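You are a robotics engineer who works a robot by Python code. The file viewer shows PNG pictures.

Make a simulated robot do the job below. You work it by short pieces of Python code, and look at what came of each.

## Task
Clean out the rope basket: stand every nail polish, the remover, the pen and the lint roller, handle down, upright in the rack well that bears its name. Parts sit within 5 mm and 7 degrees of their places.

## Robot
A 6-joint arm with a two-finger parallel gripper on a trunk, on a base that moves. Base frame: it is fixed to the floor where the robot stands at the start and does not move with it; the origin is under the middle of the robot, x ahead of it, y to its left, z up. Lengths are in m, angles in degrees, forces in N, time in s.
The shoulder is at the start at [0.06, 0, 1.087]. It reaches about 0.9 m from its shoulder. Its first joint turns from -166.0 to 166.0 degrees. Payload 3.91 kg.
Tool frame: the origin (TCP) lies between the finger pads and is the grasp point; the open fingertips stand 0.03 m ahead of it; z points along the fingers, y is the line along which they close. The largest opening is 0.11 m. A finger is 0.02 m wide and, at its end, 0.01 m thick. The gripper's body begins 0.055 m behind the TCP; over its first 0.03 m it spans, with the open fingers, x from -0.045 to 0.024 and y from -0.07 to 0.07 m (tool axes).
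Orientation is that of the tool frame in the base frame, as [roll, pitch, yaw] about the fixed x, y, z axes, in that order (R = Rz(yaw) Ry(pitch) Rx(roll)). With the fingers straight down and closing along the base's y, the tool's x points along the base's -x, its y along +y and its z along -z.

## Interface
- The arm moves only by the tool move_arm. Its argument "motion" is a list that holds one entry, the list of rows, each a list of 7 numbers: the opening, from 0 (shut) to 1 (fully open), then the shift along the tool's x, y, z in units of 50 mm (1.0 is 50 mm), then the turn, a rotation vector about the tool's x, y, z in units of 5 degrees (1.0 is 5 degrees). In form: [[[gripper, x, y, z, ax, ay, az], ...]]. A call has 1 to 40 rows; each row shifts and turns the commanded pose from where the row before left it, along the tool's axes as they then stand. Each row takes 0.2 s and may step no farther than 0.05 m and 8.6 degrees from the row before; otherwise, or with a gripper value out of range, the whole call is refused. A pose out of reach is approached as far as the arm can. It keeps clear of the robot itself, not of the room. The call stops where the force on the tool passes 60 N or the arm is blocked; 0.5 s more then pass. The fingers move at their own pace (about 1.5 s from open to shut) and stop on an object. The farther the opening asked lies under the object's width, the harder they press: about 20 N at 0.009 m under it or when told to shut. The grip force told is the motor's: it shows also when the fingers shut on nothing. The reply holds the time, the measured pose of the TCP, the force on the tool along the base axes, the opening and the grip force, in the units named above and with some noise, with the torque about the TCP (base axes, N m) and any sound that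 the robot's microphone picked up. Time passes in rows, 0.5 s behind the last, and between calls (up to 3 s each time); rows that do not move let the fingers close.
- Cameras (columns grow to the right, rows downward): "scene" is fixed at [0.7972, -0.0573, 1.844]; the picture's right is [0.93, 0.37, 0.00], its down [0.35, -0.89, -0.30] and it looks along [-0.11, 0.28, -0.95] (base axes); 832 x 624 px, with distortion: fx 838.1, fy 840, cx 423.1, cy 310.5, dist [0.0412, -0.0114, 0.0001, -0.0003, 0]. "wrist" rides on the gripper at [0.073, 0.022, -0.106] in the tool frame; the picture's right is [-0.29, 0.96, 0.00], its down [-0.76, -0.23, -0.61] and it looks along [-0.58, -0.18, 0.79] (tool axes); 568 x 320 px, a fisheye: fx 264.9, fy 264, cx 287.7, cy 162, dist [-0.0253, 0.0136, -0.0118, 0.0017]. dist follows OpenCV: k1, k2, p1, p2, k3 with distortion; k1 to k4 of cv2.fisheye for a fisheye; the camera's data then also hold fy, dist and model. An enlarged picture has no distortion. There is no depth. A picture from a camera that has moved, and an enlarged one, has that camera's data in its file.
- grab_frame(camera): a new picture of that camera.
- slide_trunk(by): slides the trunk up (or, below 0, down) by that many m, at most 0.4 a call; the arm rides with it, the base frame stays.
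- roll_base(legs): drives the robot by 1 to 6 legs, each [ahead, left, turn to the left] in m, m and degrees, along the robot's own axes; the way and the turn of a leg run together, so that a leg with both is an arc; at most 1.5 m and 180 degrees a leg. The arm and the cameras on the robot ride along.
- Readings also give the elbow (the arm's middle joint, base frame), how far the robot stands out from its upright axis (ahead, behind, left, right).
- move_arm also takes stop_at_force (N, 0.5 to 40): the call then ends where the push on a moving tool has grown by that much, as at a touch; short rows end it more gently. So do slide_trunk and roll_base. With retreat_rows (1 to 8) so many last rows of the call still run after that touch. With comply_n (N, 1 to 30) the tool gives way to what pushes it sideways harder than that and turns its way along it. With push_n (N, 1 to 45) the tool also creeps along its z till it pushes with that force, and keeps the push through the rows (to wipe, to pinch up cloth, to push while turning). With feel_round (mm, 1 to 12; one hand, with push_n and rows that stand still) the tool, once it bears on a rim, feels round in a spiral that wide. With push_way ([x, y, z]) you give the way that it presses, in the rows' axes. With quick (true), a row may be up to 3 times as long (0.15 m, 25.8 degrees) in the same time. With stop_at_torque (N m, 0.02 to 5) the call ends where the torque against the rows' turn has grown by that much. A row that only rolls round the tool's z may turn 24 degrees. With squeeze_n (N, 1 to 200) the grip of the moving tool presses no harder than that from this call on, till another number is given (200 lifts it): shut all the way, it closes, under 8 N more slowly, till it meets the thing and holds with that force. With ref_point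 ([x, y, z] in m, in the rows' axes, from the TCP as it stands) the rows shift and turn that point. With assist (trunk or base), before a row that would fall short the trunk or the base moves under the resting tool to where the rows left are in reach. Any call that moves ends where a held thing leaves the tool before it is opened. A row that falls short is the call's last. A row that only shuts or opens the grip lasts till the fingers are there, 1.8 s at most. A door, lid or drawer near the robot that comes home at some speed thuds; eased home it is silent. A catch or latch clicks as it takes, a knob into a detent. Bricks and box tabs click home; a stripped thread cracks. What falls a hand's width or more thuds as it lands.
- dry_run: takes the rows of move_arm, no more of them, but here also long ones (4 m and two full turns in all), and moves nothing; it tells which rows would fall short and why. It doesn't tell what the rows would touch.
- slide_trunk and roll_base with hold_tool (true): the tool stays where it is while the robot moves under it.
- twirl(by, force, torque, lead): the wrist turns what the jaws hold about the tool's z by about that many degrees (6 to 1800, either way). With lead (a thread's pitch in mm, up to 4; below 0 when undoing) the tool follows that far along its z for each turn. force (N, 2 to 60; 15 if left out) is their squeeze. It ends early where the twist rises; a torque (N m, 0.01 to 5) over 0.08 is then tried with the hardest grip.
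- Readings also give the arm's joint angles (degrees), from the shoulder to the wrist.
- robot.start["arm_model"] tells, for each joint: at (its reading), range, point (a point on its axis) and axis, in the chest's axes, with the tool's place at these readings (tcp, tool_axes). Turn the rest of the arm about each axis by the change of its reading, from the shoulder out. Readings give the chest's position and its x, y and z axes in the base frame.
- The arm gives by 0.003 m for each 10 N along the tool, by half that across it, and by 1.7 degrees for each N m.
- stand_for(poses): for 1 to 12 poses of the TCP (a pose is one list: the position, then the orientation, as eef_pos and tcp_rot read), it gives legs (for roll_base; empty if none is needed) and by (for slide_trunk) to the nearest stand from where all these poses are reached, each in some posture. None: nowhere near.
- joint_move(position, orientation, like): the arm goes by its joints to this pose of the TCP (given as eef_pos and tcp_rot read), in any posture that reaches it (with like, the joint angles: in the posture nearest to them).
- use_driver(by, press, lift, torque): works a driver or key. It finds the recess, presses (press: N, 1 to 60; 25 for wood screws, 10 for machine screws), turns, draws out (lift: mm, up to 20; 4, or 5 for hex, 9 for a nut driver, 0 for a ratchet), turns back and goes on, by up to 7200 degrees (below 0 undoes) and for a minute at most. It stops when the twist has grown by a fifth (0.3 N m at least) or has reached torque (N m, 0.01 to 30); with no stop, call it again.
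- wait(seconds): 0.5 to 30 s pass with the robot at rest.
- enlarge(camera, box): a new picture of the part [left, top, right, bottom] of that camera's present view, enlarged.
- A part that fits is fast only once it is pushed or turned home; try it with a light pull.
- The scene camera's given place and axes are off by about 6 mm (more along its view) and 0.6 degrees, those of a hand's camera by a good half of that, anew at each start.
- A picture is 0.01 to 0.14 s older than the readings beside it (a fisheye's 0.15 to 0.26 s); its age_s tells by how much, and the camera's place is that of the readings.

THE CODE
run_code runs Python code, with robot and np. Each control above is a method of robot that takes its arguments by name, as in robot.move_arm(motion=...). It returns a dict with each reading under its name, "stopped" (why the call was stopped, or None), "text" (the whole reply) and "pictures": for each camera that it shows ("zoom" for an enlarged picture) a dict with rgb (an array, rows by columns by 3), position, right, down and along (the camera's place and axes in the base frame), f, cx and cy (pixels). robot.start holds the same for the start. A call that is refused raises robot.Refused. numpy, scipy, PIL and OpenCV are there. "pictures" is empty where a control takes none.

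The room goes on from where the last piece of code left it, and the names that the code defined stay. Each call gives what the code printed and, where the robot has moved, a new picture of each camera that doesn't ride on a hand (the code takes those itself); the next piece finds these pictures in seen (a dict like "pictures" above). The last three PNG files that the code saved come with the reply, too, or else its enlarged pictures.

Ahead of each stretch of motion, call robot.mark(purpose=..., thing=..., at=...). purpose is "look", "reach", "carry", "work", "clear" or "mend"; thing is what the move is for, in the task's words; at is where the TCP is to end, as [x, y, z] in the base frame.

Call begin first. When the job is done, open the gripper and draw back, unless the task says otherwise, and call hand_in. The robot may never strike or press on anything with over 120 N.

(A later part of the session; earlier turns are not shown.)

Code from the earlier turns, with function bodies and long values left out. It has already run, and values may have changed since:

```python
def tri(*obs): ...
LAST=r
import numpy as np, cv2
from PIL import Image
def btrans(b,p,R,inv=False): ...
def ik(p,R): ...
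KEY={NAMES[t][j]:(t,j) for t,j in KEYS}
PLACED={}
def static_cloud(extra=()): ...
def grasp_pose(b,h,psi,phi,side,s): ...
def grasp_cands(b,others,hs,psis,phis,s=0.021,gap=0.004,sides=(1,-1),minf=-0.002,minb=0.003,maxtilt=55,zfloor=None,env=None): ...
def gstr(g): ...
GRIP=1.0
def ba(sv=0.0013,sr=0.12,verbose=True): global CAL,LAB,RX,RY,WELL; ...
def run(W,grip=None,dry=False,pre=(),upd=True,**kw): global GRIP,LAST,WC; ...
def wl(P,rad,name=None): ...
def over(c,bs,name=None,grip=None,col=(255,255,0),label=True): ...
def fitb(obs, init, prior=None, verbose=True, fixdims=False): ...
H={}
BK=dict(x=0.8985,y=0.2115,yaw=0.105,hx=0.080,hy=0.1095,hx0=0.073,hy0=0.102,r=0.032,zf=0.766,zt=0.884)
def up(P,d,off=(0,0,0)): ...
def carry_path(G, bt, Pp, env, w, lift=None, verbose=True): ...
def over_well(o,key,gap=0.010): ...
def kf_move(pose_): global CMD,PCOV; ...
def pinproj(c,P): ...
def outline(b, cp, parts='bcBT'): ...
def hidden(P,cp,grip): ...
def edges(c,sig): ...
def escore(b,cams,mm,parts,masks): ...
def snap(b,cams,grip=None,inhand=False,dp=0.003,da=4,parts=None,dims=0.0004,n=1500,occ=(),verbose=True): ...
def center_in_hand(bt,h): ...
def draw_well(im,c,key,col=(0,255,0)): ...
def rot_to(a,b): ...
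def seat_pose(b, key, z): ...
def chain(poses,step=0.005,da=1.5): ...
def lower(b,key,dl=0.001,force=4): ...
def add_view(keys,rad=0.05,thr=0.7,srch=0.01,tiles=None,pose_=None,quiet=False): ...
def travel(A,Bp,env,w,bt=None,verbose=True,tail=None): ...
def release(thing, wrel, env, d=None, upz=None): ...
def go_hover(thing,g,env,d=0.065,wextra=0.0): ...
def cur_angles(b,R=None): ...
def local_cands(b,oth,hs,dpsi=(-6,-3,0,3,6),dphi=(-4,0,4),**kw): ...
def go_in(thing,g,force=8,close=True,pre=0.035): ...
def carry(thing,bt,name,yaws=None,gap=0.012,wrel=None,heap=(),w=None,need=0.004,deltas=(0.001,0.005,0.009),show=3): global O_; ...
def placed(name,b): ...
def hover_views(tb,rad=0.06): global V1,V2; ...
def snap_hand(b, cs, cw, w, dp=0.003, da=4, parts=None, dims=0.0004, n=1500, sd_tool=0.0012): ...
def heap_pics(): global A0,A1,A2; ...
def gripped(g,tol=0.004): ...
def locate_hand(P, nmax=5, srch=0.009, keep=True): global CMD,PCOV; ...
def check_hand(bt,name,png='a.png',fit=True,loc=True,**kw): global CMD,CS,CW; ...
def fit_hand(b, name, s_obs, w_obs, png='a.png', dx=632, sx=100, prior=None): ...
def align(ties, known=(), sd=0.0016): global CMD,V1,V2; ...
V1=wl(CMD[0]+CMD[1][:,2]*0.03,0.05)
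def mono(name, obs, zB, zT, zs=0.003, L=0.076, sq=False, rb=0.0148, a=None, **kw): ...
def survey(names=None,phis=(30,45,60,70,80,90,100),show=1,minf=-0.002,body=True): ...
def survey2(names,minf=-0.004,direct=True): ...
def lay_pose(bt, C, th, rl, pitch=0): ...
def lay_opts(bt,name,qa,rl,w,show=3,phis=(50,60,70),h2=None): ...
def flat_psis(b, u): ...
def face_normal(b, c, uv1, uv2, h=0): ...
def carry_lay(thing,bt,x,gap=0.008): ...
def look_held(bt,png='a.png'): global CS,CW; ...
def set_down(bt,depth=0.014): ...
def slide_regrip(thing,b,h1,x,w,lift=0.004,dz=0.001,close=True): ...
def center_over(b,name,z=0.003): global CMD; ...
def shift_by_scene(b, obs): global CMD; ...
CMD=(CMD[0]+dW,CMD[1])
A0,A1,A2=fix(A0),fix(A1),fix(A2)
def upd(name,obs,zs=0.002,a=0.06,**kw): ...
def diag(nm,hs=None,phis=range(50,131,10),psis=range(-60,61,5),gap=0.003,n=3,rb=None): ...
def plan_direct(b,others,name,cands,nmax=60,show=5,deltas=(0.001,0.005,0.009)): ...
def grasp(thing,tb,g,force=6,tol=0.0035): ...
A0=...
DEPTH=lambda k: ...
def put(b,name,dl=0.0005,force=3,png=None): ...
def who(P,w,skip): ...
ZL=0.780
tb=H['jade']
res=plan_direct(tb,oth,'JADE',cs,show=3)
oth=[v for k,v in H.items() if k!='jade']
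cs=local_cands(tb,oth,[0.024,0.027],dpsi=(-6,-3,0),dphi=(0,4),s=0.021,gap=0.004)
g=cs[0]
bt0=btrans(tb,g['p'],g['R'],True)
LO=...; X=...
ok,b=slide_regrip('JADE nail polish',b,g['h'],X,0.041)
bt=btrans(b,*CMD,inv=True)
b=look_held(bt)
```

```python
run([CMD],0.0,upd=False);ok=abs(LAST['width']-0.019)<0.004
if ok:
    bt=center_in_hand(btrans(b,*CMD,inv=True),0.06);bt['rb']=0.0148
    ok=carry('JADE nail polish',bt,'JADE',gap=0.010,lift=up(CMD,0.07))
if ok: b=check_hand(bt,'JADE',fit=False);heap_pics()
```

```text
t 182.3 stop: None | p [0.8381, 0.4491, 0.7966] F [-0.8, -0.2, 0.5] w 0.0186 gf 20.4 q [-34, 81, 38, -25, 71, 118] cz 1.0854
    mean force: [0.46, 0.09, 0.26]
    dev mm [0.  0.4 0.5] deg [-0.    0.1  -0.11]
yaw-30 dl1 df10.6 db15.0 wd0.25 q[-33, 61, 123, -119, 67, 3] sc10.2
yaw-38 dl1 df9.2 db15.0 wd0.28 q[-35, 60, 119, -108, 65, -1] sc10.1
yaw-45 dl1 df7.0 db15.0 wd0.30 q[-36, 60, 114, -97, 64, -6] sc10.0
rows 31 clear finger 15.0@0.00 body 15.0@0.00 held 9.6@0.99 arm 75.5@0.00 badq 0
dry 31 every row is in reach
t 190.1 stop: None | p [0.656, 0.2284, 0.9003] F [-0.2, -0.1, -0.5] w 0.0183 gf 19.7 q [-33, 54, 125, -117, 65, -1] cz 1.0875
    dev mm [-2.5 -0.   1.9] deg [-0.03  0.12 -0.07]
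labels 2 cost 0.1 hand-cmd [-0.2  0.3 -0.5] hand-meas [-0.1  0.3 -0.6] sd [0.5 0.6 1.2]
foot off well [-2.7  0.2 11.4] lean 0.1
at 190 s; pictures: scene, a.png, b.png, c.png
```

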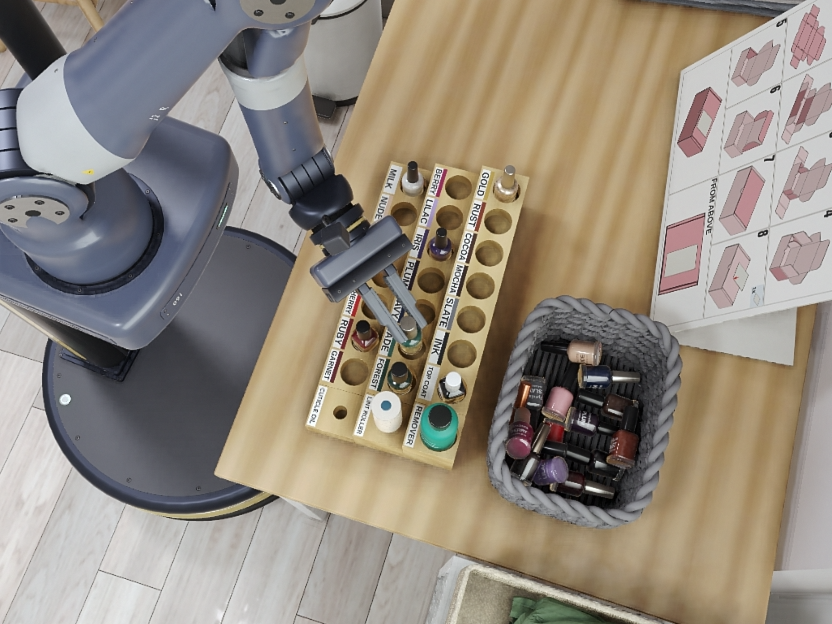

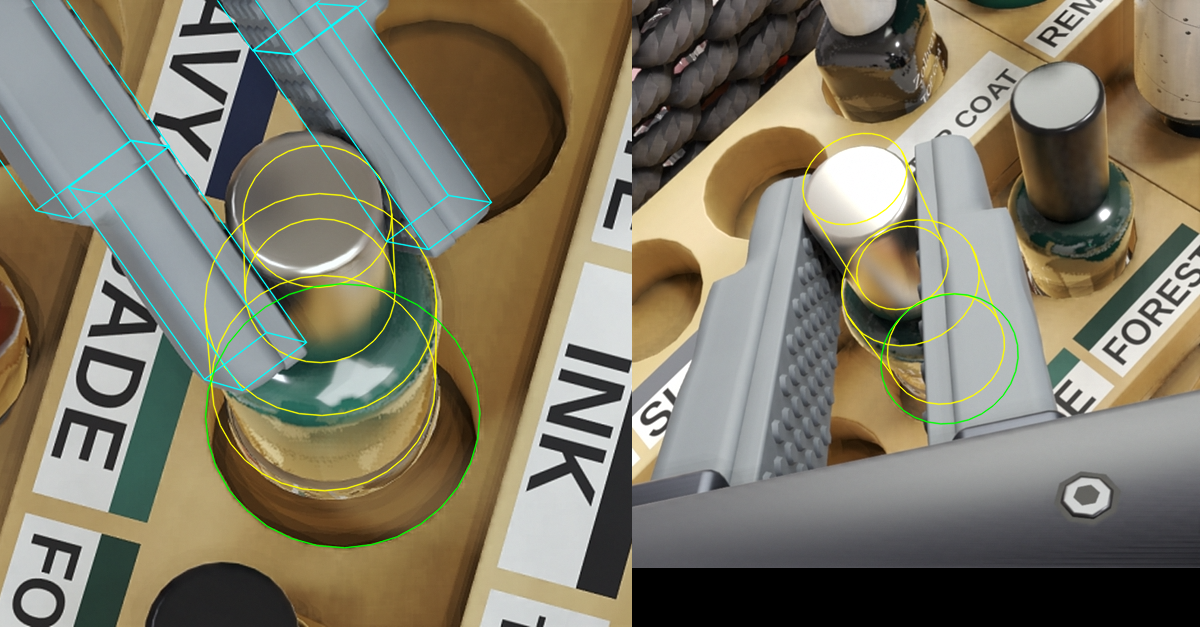

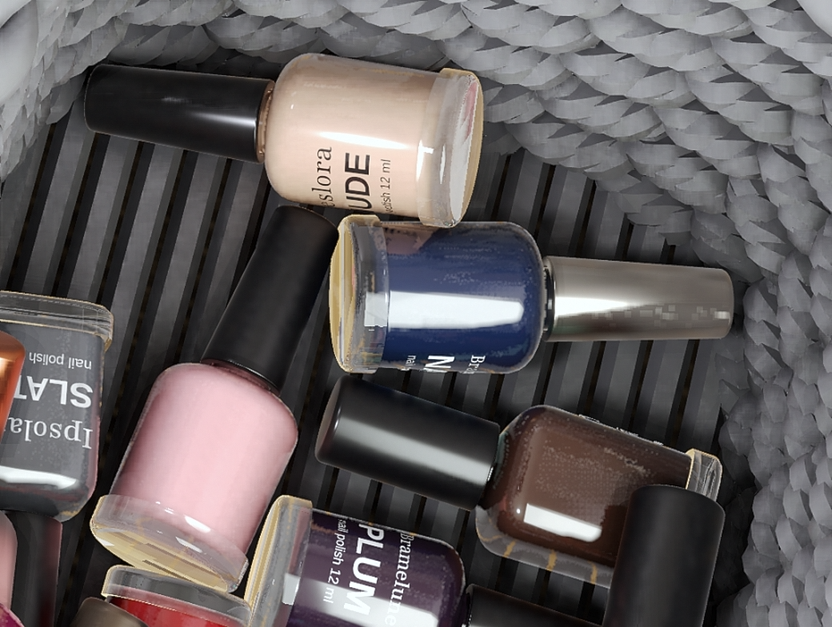

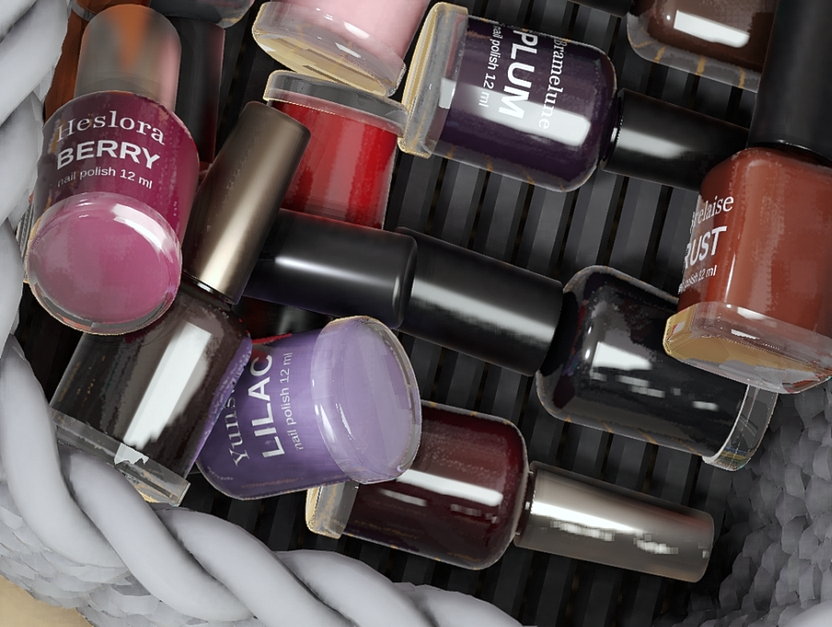

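```python
b=fit_hand(b,'JADE',[('b0a',(229,425),(265,480),(335,499),(400,470),(439,395)),('c1a',(228,205),(305,132),(385,200),(310,280))],[('c1a',(805,200),(862,147),(912,185),(850,238)),('c0a',(890,313),(915,309)),('b0a',(893,385),(915,403))],png='a.png')
ok,bt=put(b,'JADE',png=None)
H['navy']=mono('navy',[(A1,'b0',(356,215),(350,373)),(A1,'c0',(552,256),(547,341)),(A1,'c1',(732,269),(729,337))],ZL,ZL,zs=0.001,a=0.02)
H['cocoa']=mono('cocoa',[(A1,'b0',(700,522)),(A1,'c0',(499,424),(478,510)),(A1,'c1',(342,376),(319,460))],ZL,ZL,zs=0.001,a=0.02,sq=True)
H['blush']=mono('blush',[(A1,'b0',(92,518),(243,578)),(A1,'c0',(203,356),(283,390)),(A1,'c1',(280,210),(340,232))],ZL,ZL,zs=0.001,a=0.04)
H['nude']=fitb([(A1,'b0',(465,70),(445,227)),(A1,'c0',(265,80),(257,162)),(A1,'c1',(93,65),(87,131))],H['nude'],dict(z=(0.788,0.003),hb=0.0001,L=0.001))
for v in H.values():
    if v['name']!='pen': v['hb']=min(v['hb'],0.036)
SV=survey2(['navy','nude','blush','cocoa','slate','plum'])
diag('navy',n=2);diag('blush',n=2);diag('nude',n=2)
```

```text
jade B[0.6748 0.2173 0.8273] T[0.6726 0.2179 0.9026] elev88 L75.3 rb15.1 hb36.0 rc9.1/9.5 hc44.8 cost 5.3 sdB [0.4 0.3 2. ] sda [0.3 0.4]
foot off well [-2.2  0.7  8.3] lean 1.7
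t 192.2 stop: None | p [0.6637, 0.2277, 0.8738] F [1.0, -0.4, -0.1] w 0.0183 gf 20.0 q [-32, 59, 122, -119, 64, 1] cz 1.0875
    dev mm [ 2.7  0.8 -0.7] deg [ 0.02  0.03 -0.14]
foot [  0.    0.  -17.5]
navy B[0.8917 0.2702 0.78  ] T[0.9622 0.2961 0.7799] elev-0 L75.0 rb15.6 hb38.0 rc8.4/6.7 hc39.2 cost 0.7 sdB [0.9 0.6 1.1] sda [0.6 1.1]
cocoa B[0.9695 0.2515 0.78  ] T[0.8955 0.2446 0.78  ] elev0 L74.3 rb14.8 hb38.0 rc8.6/8.5 hc42.1 cost 1.3 sdB [0.9 0.6 1.1] sda [0.6 1.1]
blush B[0.8742 0.2081 0.7803] T[0.8795 0.2819 0.7791] elev-1 L74.0 rb15.5 hb38.0 rc8.4/6.3 hc39.3 cost 1.4 sdB [0.5 1.  1.3] sda [0.6 2.5]
nude B[0.9001 0.301  0.7952] T[0.8311 0.2941 0.7649] elev-24 L75.7 rb15.5 hb36.0 rc8.2/6.7 hc39.8 cost 0.2 sdB [1.  1.3 3.3] sda [1.4 3.7]
== navy elev -0
== nude elev -24
== blush elev -1
== cocoa elev 0
== slate elev -0
== plum elev -0
   body 10 h8 psi0 phi80 side1 tilt10 w36 fs15.0 fo-2.7 db13.8 q[-3, 84, 29, -1, 78, -4] sc5.7 | minphi h8 psi0 phi80 side1 tilt10 w36 fs15.0 fo-2.7 db13.8 q[-3, 84, 29, -1, 78, -4] sc5.7
   direct no direct plan of 10
navy cap h66 psi-15 phi110 side-1 wall f/b [0.6 2.3] heap f/b [ 0.1 15. ] floor -0.6
navy cap h60 psi-15 phi110 side-1 wall f/b [4.7 3.4] heap f/b [ 0.5 15. ] floor -0.6
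navy body h28 psi-10 phi100 side-1 wall f/b [9.5 0.7] heap f/b [-4.6 15. ] floor 1.0
navy body h28 psi-10 phi110 side-1 wall f/b [9.9 3.5] heap f/b [-4.7 15. ] floor -0.3
blush cap h65 psi-15 phi90 side1 wall f/b [15.   1.4] heap f/b [-4.3 15. ] floor 1.5
blush cap h65 psi0 phi90 side-1 wall f/b [15.   4.1] heap f/b [-4.3 15. ] floor 6.5
blush body h12 psi-15 phi110 side-1 wall f/b [15.  10.8] heap f/b [-4.6  7.6] floor -2.3
blush body h12 psi-15 phi70 side1 wall f/b [15.   6.3] heap f/b [-4.6 15. ] floor -2.5
nude cap h55 psi25 phi120 side1 wall f/b [-3.4 -4.8] heap f/b [ 2.3 15. ] floor -7.4
nude cap h55 psi25 phi120 side-1 wall f/b [-3.4 -4.8] heap f/b [ 2.3 15. ] floor -7.4
nude body h20 psi30 phi120 side-1 wall f/b [-3.6 -0.6] heap f/b [-4.9 15. ] floor 2.0
nude body h12 psi45 phi120 side-1 wall f/b [-3.8  3.8] heap f/b [-4.   3.6] floor 1.0
at 192 s; pictures: scene, a.png
```

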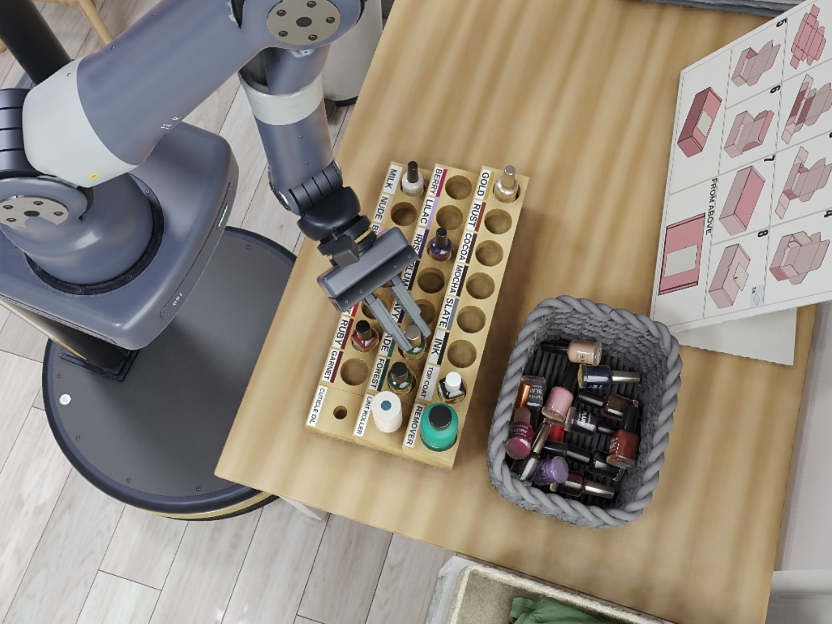

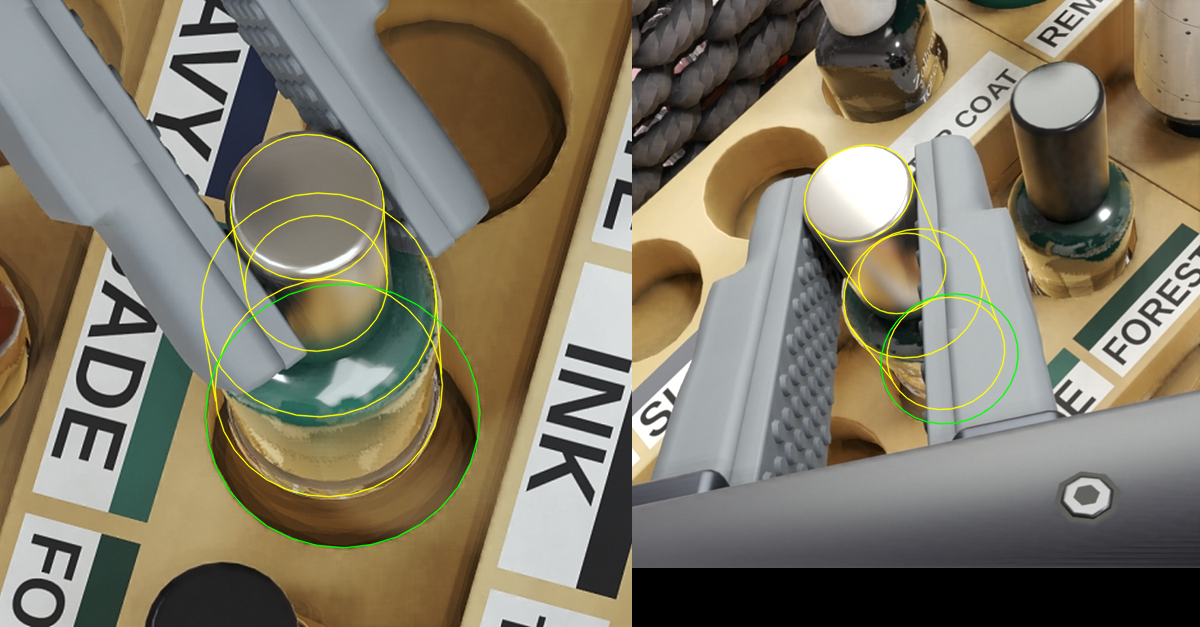

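```python
import inspect
names=['release','go_hover','hover_views','align','fitb','local_cands','plan_direct','grasp','carry','check_hand','fit_hand','put','center_over','shift_by_scene','lay_opts','carry_lay','look_held','set_down','slide_regrip','center_in_hand','grasp_cands','grasp_pose','place_opts','gclear','static_cloud','path','travel','chain','up','back','check','run','survey2','diag','who','mono','upd','over','sl','wl','rect','tri','atz','heap_pics','gstr','btrans','face_normal','flat_psis','locate_hand','ik','fix','side_by','draw_well']
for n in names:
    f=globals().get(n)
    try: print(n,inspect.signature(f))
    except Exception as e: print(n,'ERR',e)
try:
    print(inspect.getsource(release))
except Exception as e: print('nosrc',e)
for k,b in H.items(): print(k,{kk:(np.round(v,4).tolist() if isinstance(v,(np.ndarray,float,list,tuple)) else v) for kk,v in b.items()})
heap_pics()
```

```text
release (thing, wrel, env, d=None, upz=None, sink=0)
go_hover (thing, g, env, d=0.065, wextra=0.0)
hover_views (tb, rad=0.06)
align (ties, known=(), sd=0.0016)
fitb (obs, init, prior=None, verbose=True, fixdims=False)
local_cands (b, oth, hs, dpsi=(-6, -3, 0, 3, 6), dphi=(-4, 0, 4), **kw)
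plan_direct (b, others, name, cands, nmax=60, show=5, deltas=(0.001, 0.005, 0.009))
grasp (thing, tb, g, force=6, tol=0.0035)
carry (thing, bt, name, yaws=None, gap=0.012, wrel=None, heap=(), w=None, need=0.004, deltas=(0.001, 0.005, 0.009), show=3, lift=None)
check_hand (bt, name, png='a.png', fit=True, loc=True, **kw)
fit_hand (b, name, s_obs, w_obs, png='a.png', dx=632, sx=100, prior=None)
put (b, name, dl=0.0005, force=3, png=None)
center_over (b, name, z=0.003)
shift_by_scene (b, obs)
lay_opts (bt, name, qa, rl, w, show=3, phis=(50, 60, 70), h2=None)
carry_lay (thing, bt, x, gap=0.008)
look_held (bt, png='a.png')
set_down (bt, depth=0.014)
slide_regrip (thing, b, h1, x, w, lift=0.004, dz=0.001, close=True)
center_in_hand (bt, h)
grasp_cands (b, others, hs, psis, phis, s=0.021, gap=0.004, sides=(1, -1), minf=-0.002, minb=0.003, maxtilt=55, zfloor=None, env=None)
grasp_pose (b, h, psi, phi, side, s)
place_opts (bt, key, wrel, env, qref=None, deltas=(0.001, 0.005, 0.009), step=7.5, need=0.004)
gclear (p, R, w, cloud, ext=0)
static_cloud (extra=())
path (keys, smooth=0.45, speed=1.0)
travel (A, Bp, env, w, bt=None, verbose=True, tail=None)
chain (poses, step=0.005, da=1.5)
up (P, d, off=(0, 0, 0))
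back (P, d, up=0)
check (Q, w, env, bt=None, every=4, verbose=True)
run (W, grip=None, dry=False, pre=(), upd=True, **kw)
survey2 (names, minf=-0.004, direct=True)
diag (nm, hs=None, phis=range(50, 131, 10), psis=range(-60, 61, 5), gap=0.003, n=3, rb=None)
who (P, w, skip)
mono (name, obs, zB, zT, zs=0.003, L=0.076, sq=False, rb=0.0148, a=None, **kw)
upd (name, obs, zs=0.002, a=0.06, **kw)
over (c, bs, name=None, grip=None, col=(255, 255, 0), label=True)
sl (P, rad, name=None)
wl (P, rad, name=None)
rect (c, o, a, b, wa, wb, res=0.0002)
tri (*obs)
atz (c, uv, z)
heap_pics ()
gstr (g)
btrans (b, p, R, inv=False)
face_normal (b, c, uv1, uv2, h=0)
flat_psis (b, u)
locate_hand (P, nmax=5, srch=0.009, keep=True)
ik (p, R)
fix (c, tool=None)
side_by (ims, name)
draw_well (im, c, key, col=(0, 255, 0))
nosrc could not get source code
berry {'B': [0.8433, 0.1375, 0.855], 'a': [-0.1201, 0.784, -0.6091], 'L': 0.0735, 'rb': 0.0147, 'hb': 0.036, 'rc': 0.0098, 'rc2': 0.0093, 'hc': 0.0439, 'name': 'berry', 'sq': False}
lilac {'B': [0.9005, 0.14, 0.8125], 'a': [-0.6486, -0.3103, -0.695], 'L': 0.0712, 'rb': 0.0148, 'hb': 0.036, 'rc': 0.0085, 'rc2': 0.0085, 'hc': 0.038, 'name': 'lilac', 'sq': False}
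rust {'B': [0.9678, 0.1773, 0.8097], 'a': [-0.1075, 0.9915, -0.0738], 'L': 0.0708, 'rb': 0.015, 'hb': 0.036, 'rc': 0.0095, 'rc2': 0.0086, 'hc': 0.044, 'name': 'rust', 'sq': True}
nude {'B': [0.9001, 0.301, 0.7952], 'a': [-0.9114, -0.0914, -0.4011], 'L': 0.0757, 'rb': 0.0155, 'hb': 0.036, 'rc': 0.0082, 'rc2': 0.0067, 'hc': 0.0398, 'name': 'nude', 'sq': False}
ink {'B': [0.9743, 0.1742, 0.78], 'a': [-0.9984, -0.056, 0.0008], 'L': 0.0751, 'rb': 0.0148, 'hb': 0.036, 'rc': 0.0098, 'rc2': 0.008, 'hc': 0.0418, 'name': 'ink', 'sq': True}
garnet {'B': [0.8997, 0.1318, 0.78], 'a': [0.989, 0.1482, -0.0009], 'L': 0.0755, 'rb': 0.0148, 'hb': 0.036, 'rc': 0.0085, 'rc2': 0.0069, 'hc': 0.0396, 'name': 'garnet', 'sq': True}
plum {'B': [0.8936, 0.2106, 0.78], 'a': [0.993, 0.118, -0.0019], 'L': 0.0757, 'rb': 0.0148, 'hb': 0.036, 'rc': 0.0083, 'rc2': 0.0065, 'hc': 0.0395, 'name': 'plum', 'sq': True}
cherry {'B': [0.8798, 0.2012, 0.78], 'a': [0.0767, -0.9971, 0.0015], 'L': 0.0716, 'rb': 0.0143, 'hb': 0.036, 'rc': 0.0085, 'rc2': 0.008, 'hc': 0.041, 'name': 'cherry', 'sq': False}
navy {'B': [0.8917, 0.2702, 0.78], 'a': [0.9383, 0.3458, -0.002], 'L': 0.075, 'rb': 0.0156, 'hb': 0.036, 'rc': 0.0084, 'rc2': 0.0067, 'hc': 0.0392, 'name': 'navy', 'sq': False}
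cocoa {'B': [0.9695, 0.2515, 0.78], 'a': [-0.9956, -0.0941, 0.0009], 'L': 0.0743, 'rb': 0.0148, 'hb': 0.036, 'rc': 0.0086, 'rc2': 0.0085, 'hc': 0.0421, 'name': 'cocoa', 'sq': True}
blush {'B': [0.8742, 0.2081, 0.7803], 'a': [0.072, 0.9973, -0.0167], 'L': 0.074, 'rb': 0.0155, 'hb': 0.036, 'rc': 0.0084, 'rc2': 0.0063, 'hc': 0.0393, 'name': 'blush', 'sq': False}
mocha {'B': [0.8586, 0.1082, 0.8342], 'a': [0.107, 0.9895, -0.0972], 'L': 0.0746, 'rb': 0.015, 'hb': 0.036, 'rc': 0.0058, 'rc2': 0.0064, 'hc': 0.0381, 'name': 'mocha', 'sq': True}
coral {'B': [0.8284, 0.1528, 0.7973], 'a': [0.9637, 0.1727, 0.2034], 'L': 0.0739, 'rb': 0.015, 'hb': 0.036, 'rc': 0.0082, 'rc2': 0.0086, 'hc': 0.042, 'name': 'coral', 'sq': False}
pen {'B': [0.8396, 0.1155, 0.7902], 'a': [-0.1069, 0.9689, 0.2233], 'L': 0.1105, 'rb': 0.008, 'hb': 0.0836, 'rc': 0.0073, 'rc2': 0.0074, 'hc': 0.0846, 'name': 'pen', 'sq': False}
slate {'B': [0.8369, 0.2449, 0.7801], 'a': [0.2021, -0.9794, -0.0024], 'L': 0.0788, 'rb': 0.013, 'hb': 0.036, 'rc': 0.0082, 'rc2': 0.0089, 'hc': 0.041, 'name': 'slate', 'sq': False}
at 192 s; pictures: b.png, c.png
```

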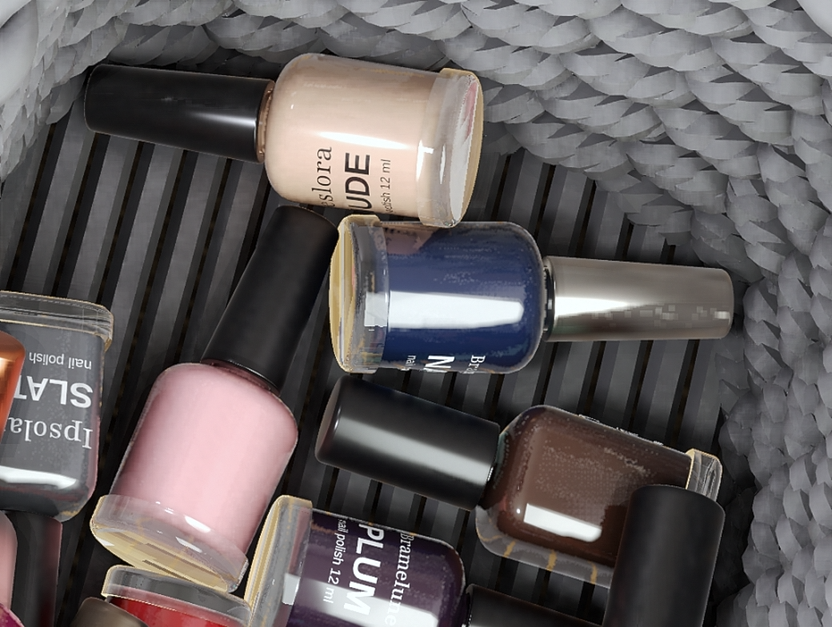

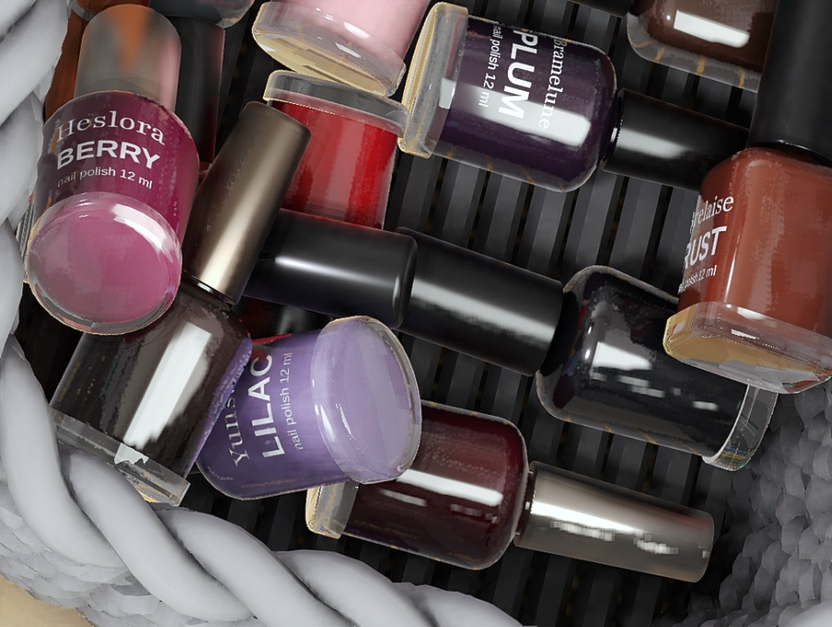

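```python
from PIL import Image
r=robot.grab_frame(camera='scene')
Image.fromarray(r['pictures']['scene']['rgb']).save('a.png')
over(A0,list(H.values()),'b.png')
Image.fromarray(A0['rgb']).save('c.png')
print(CMD, GRIP, BK)
print(list(PLACED.keys()) if isinstance(PLACED,dict) else len(PLACED))
for k,v in WELL.items(): print(k,np.round(v,4))
print(KEY)
```

```text
(array([0.6602, 0.2263, 0.8743]), array([[ 0.3934, -0.501 ,  0.7709],
       [-0.2184, -0.8654, -0.4509],
       [ 0.893 ,  0.009 , -0.4499]])) 0.0 {'x': 0.8995, 'y': 0.2115, 'yaw': 0.105, 'hx': 0.081, 'hy': 0.1095, 'hx0': 0.078, 'hy0': 0.106, 'r': 0.032, 'zf': 0.765, 'zt': 0.887}
['REMOVER', 'TOPCOAT', 'IRIS', 'ROLLER', 'RUBY', 'GOLD', 'MILK', 'FOREST', 'JADE']
(0, 0) [0.5896 0.4381 0.7932]
(0, 1) [0.5943 0.3924 0.7932]
(0, 2) [0.5991 0.3468 0.7932]
(0, 3) [0.6039 0.3012 0.7932]
(0, 4) [0.6087 0.2556 0.7932]
(0, 5) [0.6134 0.21   0.7932]
(0, 6) [0.6182 0.1643 0.7932]
(0, 7) [0.6224 0.1097 0.7932]
(1, 0) [0.6531 0.4447 0.8191]
(1, 1) [0.6579 0.3991 0.8191]
(1, 2) [0.6627 0.3535 0.8191]
(1, 3) [0.6674 0.3079 0.8191]
(1, 4) [0.6722 0.2622 0.8191]
(1, 5) [0.677  0.2166 0.8191]
(1, 6) [0.6818 0.171  0.8191]
(1, 7) [0.686  0.1163 0.8191]
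(2, 0) [0.7167 0.4514 0.845 ]
(2, 1) [0.7215 0.4057 0.845 ]
(2, 2) [0.7262 0.3601 0.845 ]
(2, 3) [0.731  0.3145 0.845 ]
(2, 4) [0.7358 0.2689 0.845 ]
(2, 5) [0.7406 0.2233 0.845 ]
(2, 6) [0.7453 0.1777 0.845 ]
(2, 7) [0.7495 0.123  0.845 ]
{'MILK': (0, 0), 'NUDE': (0, 1), 'BLUSH': (0, 2), 'CORAL': (0, 3), 'CHERRY': (0, 4), 'RUBY': (0, 5), 'GARNET': (0, 6), 'PEN': (0, 7), 'BERRY': (1, 0), 'LILAC': (1, 1), 'IRIS': (1, 2), 'PLUM': (1, 3), 'NAVY': (1, 4), 'JADE': (1, 5), 'FOREST': (1, 6), 'ROLLER': (1, 7), 'GOLD': (2, 0), 'RUST': (2, 1), 'COCOA': (2, 2), 'MOCHA': (2, 3), 'SLATE': (2, 4), 'INK': (2, 5), 'TOPCOAT': (2, 6), 'REMOVER': (2, 7)}
at 192 s; pictures: a.png, b.png, c.png
```

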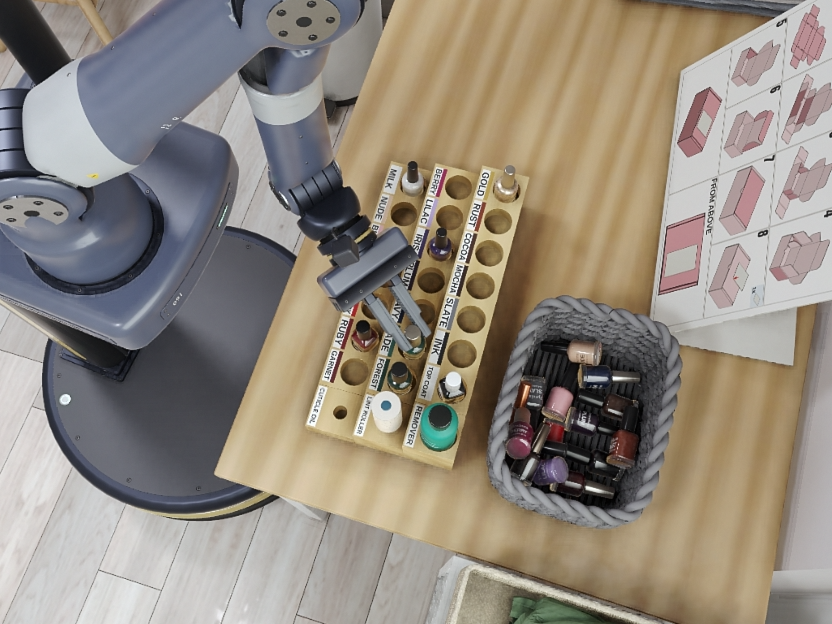

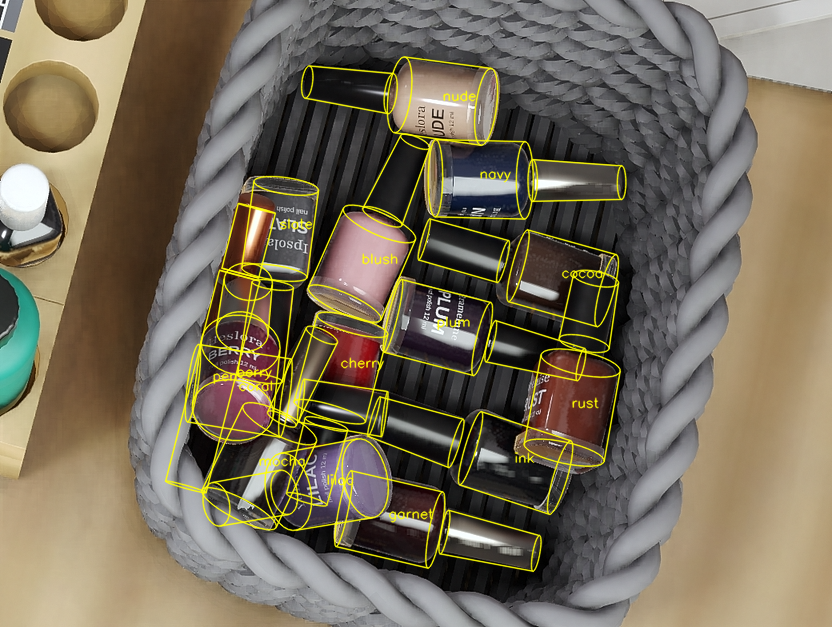

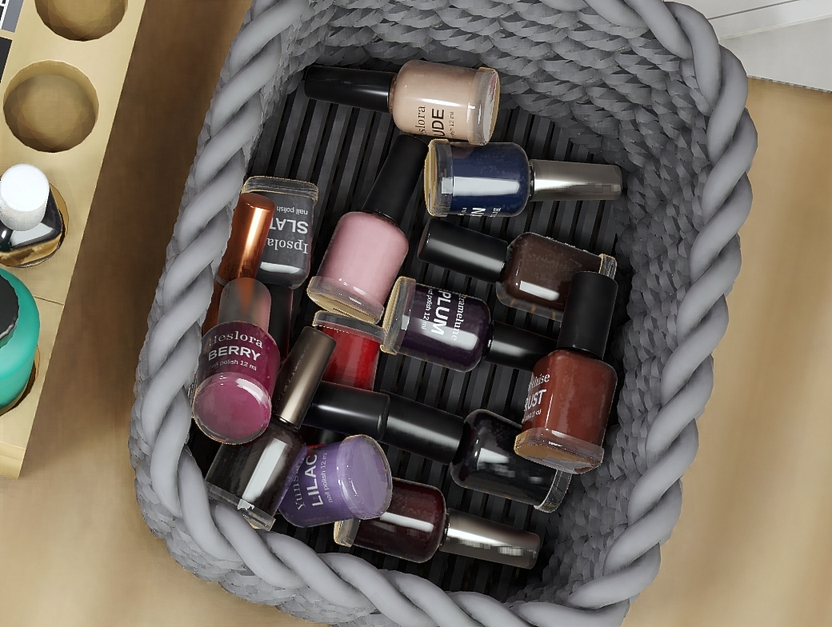

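```python
import time
t=time.time()
for nm in ['navy','mocha','blush','cocoa','lilac','berry','garnet','pen']:
    print('==',nm)
    try: diag(nm)
    except Exception as e: print('ERR',e)
print(time.time()-t)
import dis
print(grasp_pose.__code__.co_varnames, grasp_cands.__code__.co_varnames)
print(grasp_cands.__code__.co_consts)
```

```text
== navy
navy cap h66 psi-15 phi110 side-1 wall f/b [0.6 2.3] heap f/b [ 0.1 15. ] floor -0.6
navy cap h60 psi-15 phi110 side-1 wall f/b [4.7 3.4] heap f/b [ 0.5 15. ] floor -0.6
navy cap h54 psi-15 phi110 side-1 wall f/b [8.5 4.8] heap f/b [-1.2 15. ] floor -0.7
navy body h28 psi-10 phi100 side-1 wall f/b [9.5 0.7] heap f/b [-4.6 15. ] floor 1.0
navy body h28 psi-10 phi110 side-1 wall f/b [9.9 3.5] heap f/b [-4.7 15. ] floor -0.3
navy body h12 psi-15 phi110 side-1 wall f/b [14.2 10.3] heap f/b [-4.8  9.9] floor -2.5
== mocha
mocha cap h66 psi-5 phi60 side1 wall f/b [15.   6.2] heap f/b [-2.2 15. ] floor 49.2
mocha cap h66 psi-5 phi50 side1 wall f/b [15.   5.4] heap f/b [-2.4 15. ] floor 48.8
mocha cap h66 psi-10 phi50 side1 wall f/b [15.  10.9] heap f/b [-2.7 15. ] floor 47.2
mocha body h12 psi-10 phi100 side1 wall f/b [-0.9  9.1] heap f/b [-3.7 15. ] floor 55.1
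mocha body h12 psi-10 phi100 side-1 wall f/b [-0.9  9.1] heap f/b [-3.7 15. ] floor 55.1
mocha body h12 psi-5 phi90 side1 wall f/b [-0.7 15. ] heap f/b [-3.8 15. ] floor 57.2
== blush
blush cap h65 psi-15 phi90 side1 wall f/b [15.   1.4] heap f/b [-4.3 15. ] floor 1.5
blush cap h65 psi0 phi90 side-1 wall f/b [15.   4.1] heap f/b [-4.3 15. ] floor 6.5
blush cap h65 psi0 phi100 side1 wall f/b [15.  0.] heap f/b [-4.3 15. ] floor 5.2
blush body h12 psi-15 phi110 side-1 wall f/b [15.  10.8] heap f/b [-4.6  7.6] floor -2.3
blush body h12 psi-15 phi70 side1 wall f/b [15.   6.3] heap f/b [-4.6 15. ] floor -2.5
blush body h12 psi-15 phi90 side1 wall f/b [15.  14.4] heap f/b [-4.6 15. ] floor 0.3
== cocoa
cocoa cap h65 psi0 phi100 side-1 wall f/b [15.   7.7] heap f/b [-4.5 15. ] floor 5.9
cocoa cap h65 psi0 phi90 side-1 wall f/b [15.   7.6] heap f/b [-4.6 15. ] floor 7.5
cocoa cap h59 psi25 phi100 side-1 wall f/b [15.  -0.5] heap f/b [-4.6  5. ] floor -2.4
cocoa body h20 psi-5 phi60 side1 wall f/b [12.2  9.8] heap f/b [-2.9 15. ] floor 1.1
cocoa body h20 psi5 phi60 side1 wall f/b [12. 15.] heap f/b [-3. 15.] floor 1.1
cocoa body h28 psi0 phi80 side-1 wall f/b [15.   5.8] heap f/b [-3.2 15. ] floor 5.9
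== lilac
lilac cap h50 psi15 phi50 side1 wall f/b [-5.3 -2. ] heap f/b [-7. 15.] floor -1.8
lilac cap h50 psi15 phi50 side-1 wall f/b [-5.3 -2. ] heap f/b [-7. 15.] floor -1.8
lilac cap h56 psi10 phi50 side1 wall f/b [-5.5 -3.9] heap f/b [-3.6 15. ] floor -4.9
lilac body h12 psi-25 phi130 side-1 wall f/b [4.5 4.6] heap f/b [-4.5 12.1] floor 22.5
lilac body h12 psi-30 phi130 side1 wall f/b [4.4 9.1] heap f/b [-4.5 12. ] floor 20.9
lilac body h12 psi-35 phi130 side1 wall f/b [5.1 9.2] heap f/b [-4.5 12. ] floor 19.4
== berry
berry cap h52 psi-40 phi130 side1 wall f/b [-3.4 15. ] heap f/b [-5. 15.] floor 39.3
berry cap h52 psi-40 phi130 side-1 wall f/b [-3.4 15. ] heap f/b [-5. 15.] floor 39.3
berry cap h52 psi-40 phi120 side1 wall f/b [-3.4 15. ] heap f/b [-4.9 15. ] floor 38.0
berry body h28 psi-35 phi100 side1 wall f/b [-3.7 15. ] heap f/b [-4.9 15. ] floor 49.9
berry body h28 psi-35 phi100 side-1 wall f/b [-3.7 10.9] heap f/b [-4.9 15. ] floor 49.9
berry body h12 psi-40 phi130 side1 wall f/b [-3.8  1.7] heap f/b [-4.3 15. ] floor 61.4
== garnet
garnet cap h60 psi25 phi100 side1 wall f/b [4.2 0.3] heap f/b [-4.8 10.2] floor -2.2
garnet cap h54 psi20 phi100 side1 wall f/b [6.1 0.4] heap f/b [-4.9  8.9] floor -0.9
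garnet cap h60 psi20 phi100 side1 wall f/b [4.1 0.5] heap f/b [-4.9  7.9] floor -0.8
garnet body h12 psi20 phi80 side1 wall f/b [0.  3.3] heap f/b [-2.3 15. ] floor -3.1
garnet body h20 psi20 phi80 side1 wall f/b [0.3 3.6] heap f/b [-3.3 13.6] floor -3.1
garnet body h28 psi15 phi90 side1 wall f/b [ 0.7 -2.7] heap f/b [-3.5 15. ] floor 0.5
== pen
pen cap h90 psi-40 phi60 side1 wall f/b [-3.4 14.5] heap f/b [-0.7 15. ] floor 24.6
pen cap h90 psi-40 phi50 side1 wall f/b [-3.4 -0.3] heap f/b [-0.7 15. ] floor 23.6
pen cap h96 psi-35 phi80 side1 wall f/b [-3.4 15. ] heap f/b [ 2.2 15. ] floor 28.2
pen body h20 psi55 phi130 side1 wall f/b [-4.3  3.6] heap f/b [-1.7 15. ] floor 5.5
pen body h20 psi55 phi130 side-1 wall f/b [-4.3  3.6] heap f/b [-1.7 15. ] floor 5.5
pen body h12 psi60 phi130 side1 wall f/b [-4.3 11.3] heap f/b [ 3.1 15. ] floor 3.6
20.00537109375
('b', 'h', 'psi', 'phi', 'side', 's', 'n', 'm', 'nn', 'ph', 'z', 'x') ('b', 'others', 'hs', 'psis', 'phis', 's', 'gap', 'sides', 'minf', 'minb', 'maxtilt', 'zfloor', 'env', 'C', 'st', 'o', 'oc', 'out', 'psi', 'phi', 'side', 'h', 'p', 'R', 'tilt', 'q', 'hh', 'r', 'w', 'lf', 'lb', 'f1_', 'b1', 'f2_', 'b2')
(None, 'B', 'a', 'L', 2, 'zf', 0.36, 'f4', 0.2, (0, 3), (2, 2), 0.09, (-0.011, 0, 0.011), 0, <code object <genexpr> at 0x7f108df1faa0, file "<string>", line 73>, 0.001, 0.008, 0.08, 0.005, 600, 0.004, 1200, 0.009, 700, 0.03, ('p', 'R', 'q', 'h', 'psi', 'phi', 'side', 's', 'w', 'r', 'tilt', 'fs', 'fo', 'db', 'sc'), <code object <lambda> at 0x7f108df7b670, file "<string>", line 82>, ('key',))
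at 192 s; pictures: none, as the robot has not moved
```

```python
tb=H['navy']; oth=[b for k,b in H.items() if k!='navy']
for phi in (60,110):
    p,R=grasp_pose(tb,0.06,0,phi,1,0.024); print(phi,np.round(R,2).tolist(),'z.a',R[:,2]@tb['a'])
cs=grasp_cands(tb,oth,[0.054,0.058,0.062,0.066],range(-24,1,3),range(85,121,5),s=0.024,gap=0.003,minf=-0.002,minb=0.002)
print(len(cs))
for g in cs[:12]: print(gstr(g))
pl=plan_direct(tb,oth,'NAVY',cs,show=8)
```

```text
60 [[-0.81, -0.35, -0.47], [-0.3, 0.94, -0.17], [0.5, 0.0, -0.87]] z.a -0.5
110 [[-0.88, -0.35, 0.32], [-0.33, 0.94, 0.12], [-0.34, 0.0, -0.94]] z.a 0.34202014332566866
3
h58 psi-15 phi105 side-1 tilt21 w22 fs6.6 fo0.8 db3.1 q[-3, 79, 41, 24, 52, 151] sc5.5
h54 psi-15 phi105 side-1 tilt21 w22 fs9.0 fo0.1 db3.7 q[-3, 78, 42, 24, 52, 151] sc5.1
h54 psi-12 phi115 side-1 tilt27 w22 fs9.2 fo-0.1 db2.3 q[-3, 74, 55, 33, 34, 141] sc3.6
no direct plan of 3
at 192 s; pictures: none, as the robot has not moved
```

```python
g=cs[0]
release('JADE nail polish',0.027,static_cloud())
go_hover('NAVY nail polish',g,static_cloud(list(H.values())),d=0.06)
hover_views(tb,0.05)
over(V1,[tb,H['nude'],H['cocoa']],'b.png',grip=(g['p'],g['R'],g['w']))
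```

```text
draw back (0.0, 0.045) [ 4.   3.9  5.1 12.2 15. ]
t 194.0 stop: None | p [0.6614, 0.2259, 0.9184] F [0.3, -0.8, -0.1] w 0.0274 gf 0.1 q [-32, 49, 126, -116, 61, -6] cz 1.0875
    dev mm [ 1.6 -0.6 -1.5] deg [ 0.    0.05 -0.06]
rows 41 clear finger 15.0@0.00 body 15.0@0.00 held 15.0@0.00 arm 75.5@0.22 badq 0
dry 41 every row is in reach
t 202.5 stop: None | p [0.9306, 0.2578, 0.8712] F [-0.2, -0.2, -0.1] w 0.0224 gf 0.1 q [-1, 69, 48, 22, 56, 150] cz 1.0877
    dev mm [ 0.6 -0.4 -1.1] deg [-0.24 -0.01 -0.05]
t 203.2 stop: None | p [0.9332, 0.2647, 0.8599] F [-0.4, -0.1, -0.1] w 0.0224 gf 0.1 q [-2, 71, 47, 23, 54, 151] cz 1.0877
    dev mm [-0.4  1.1  0.3] deg [ 0.02 -0.12 -0.06]
at 203 s; pictures: scene, a.png, b.png
```

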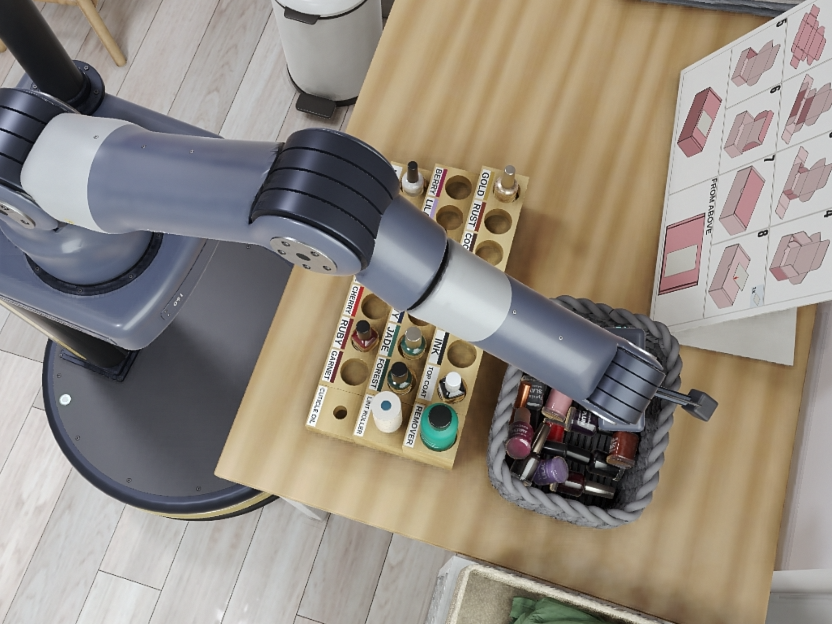

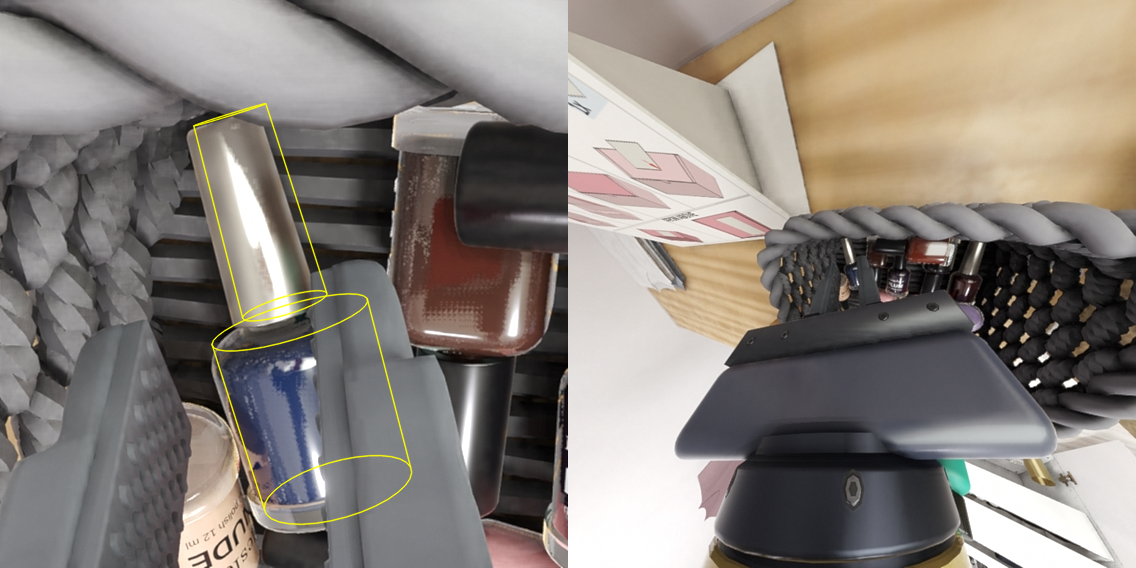

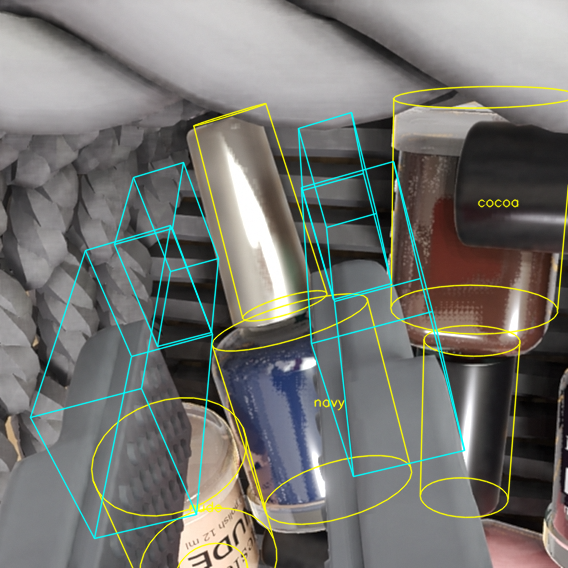

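```python
align([(A1,(733,302),V1,(226,122)),(A1,(551,297),V1,(272,316))])
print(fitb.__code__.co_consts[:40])
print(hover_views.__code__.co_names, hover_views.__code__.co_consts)
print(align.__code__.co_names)
over(V1,[tb,H['nude'],H['cocoa']],'b.png',grip=(g['p'],g['R'],g['w']))
```

```text
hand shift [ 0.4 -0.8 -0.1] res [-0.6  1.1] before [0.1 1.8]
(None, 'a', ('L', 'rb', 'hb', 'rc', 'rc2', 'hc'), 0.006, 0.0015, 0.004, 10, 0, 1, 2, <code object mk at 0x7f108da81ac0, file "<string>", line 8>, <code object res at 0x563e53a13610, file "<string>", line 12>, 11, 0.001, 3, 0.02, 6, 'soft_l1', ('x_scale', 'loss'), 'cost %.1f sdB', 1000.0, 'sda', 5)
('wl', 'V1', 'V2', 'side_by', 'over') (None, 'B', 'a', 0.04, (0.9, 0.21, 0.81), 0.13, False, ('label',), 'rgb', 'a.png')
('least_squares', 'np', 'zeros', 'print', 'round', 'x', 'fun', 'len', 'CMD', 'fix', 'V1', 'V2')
at 203 s; pictures: b.png
```

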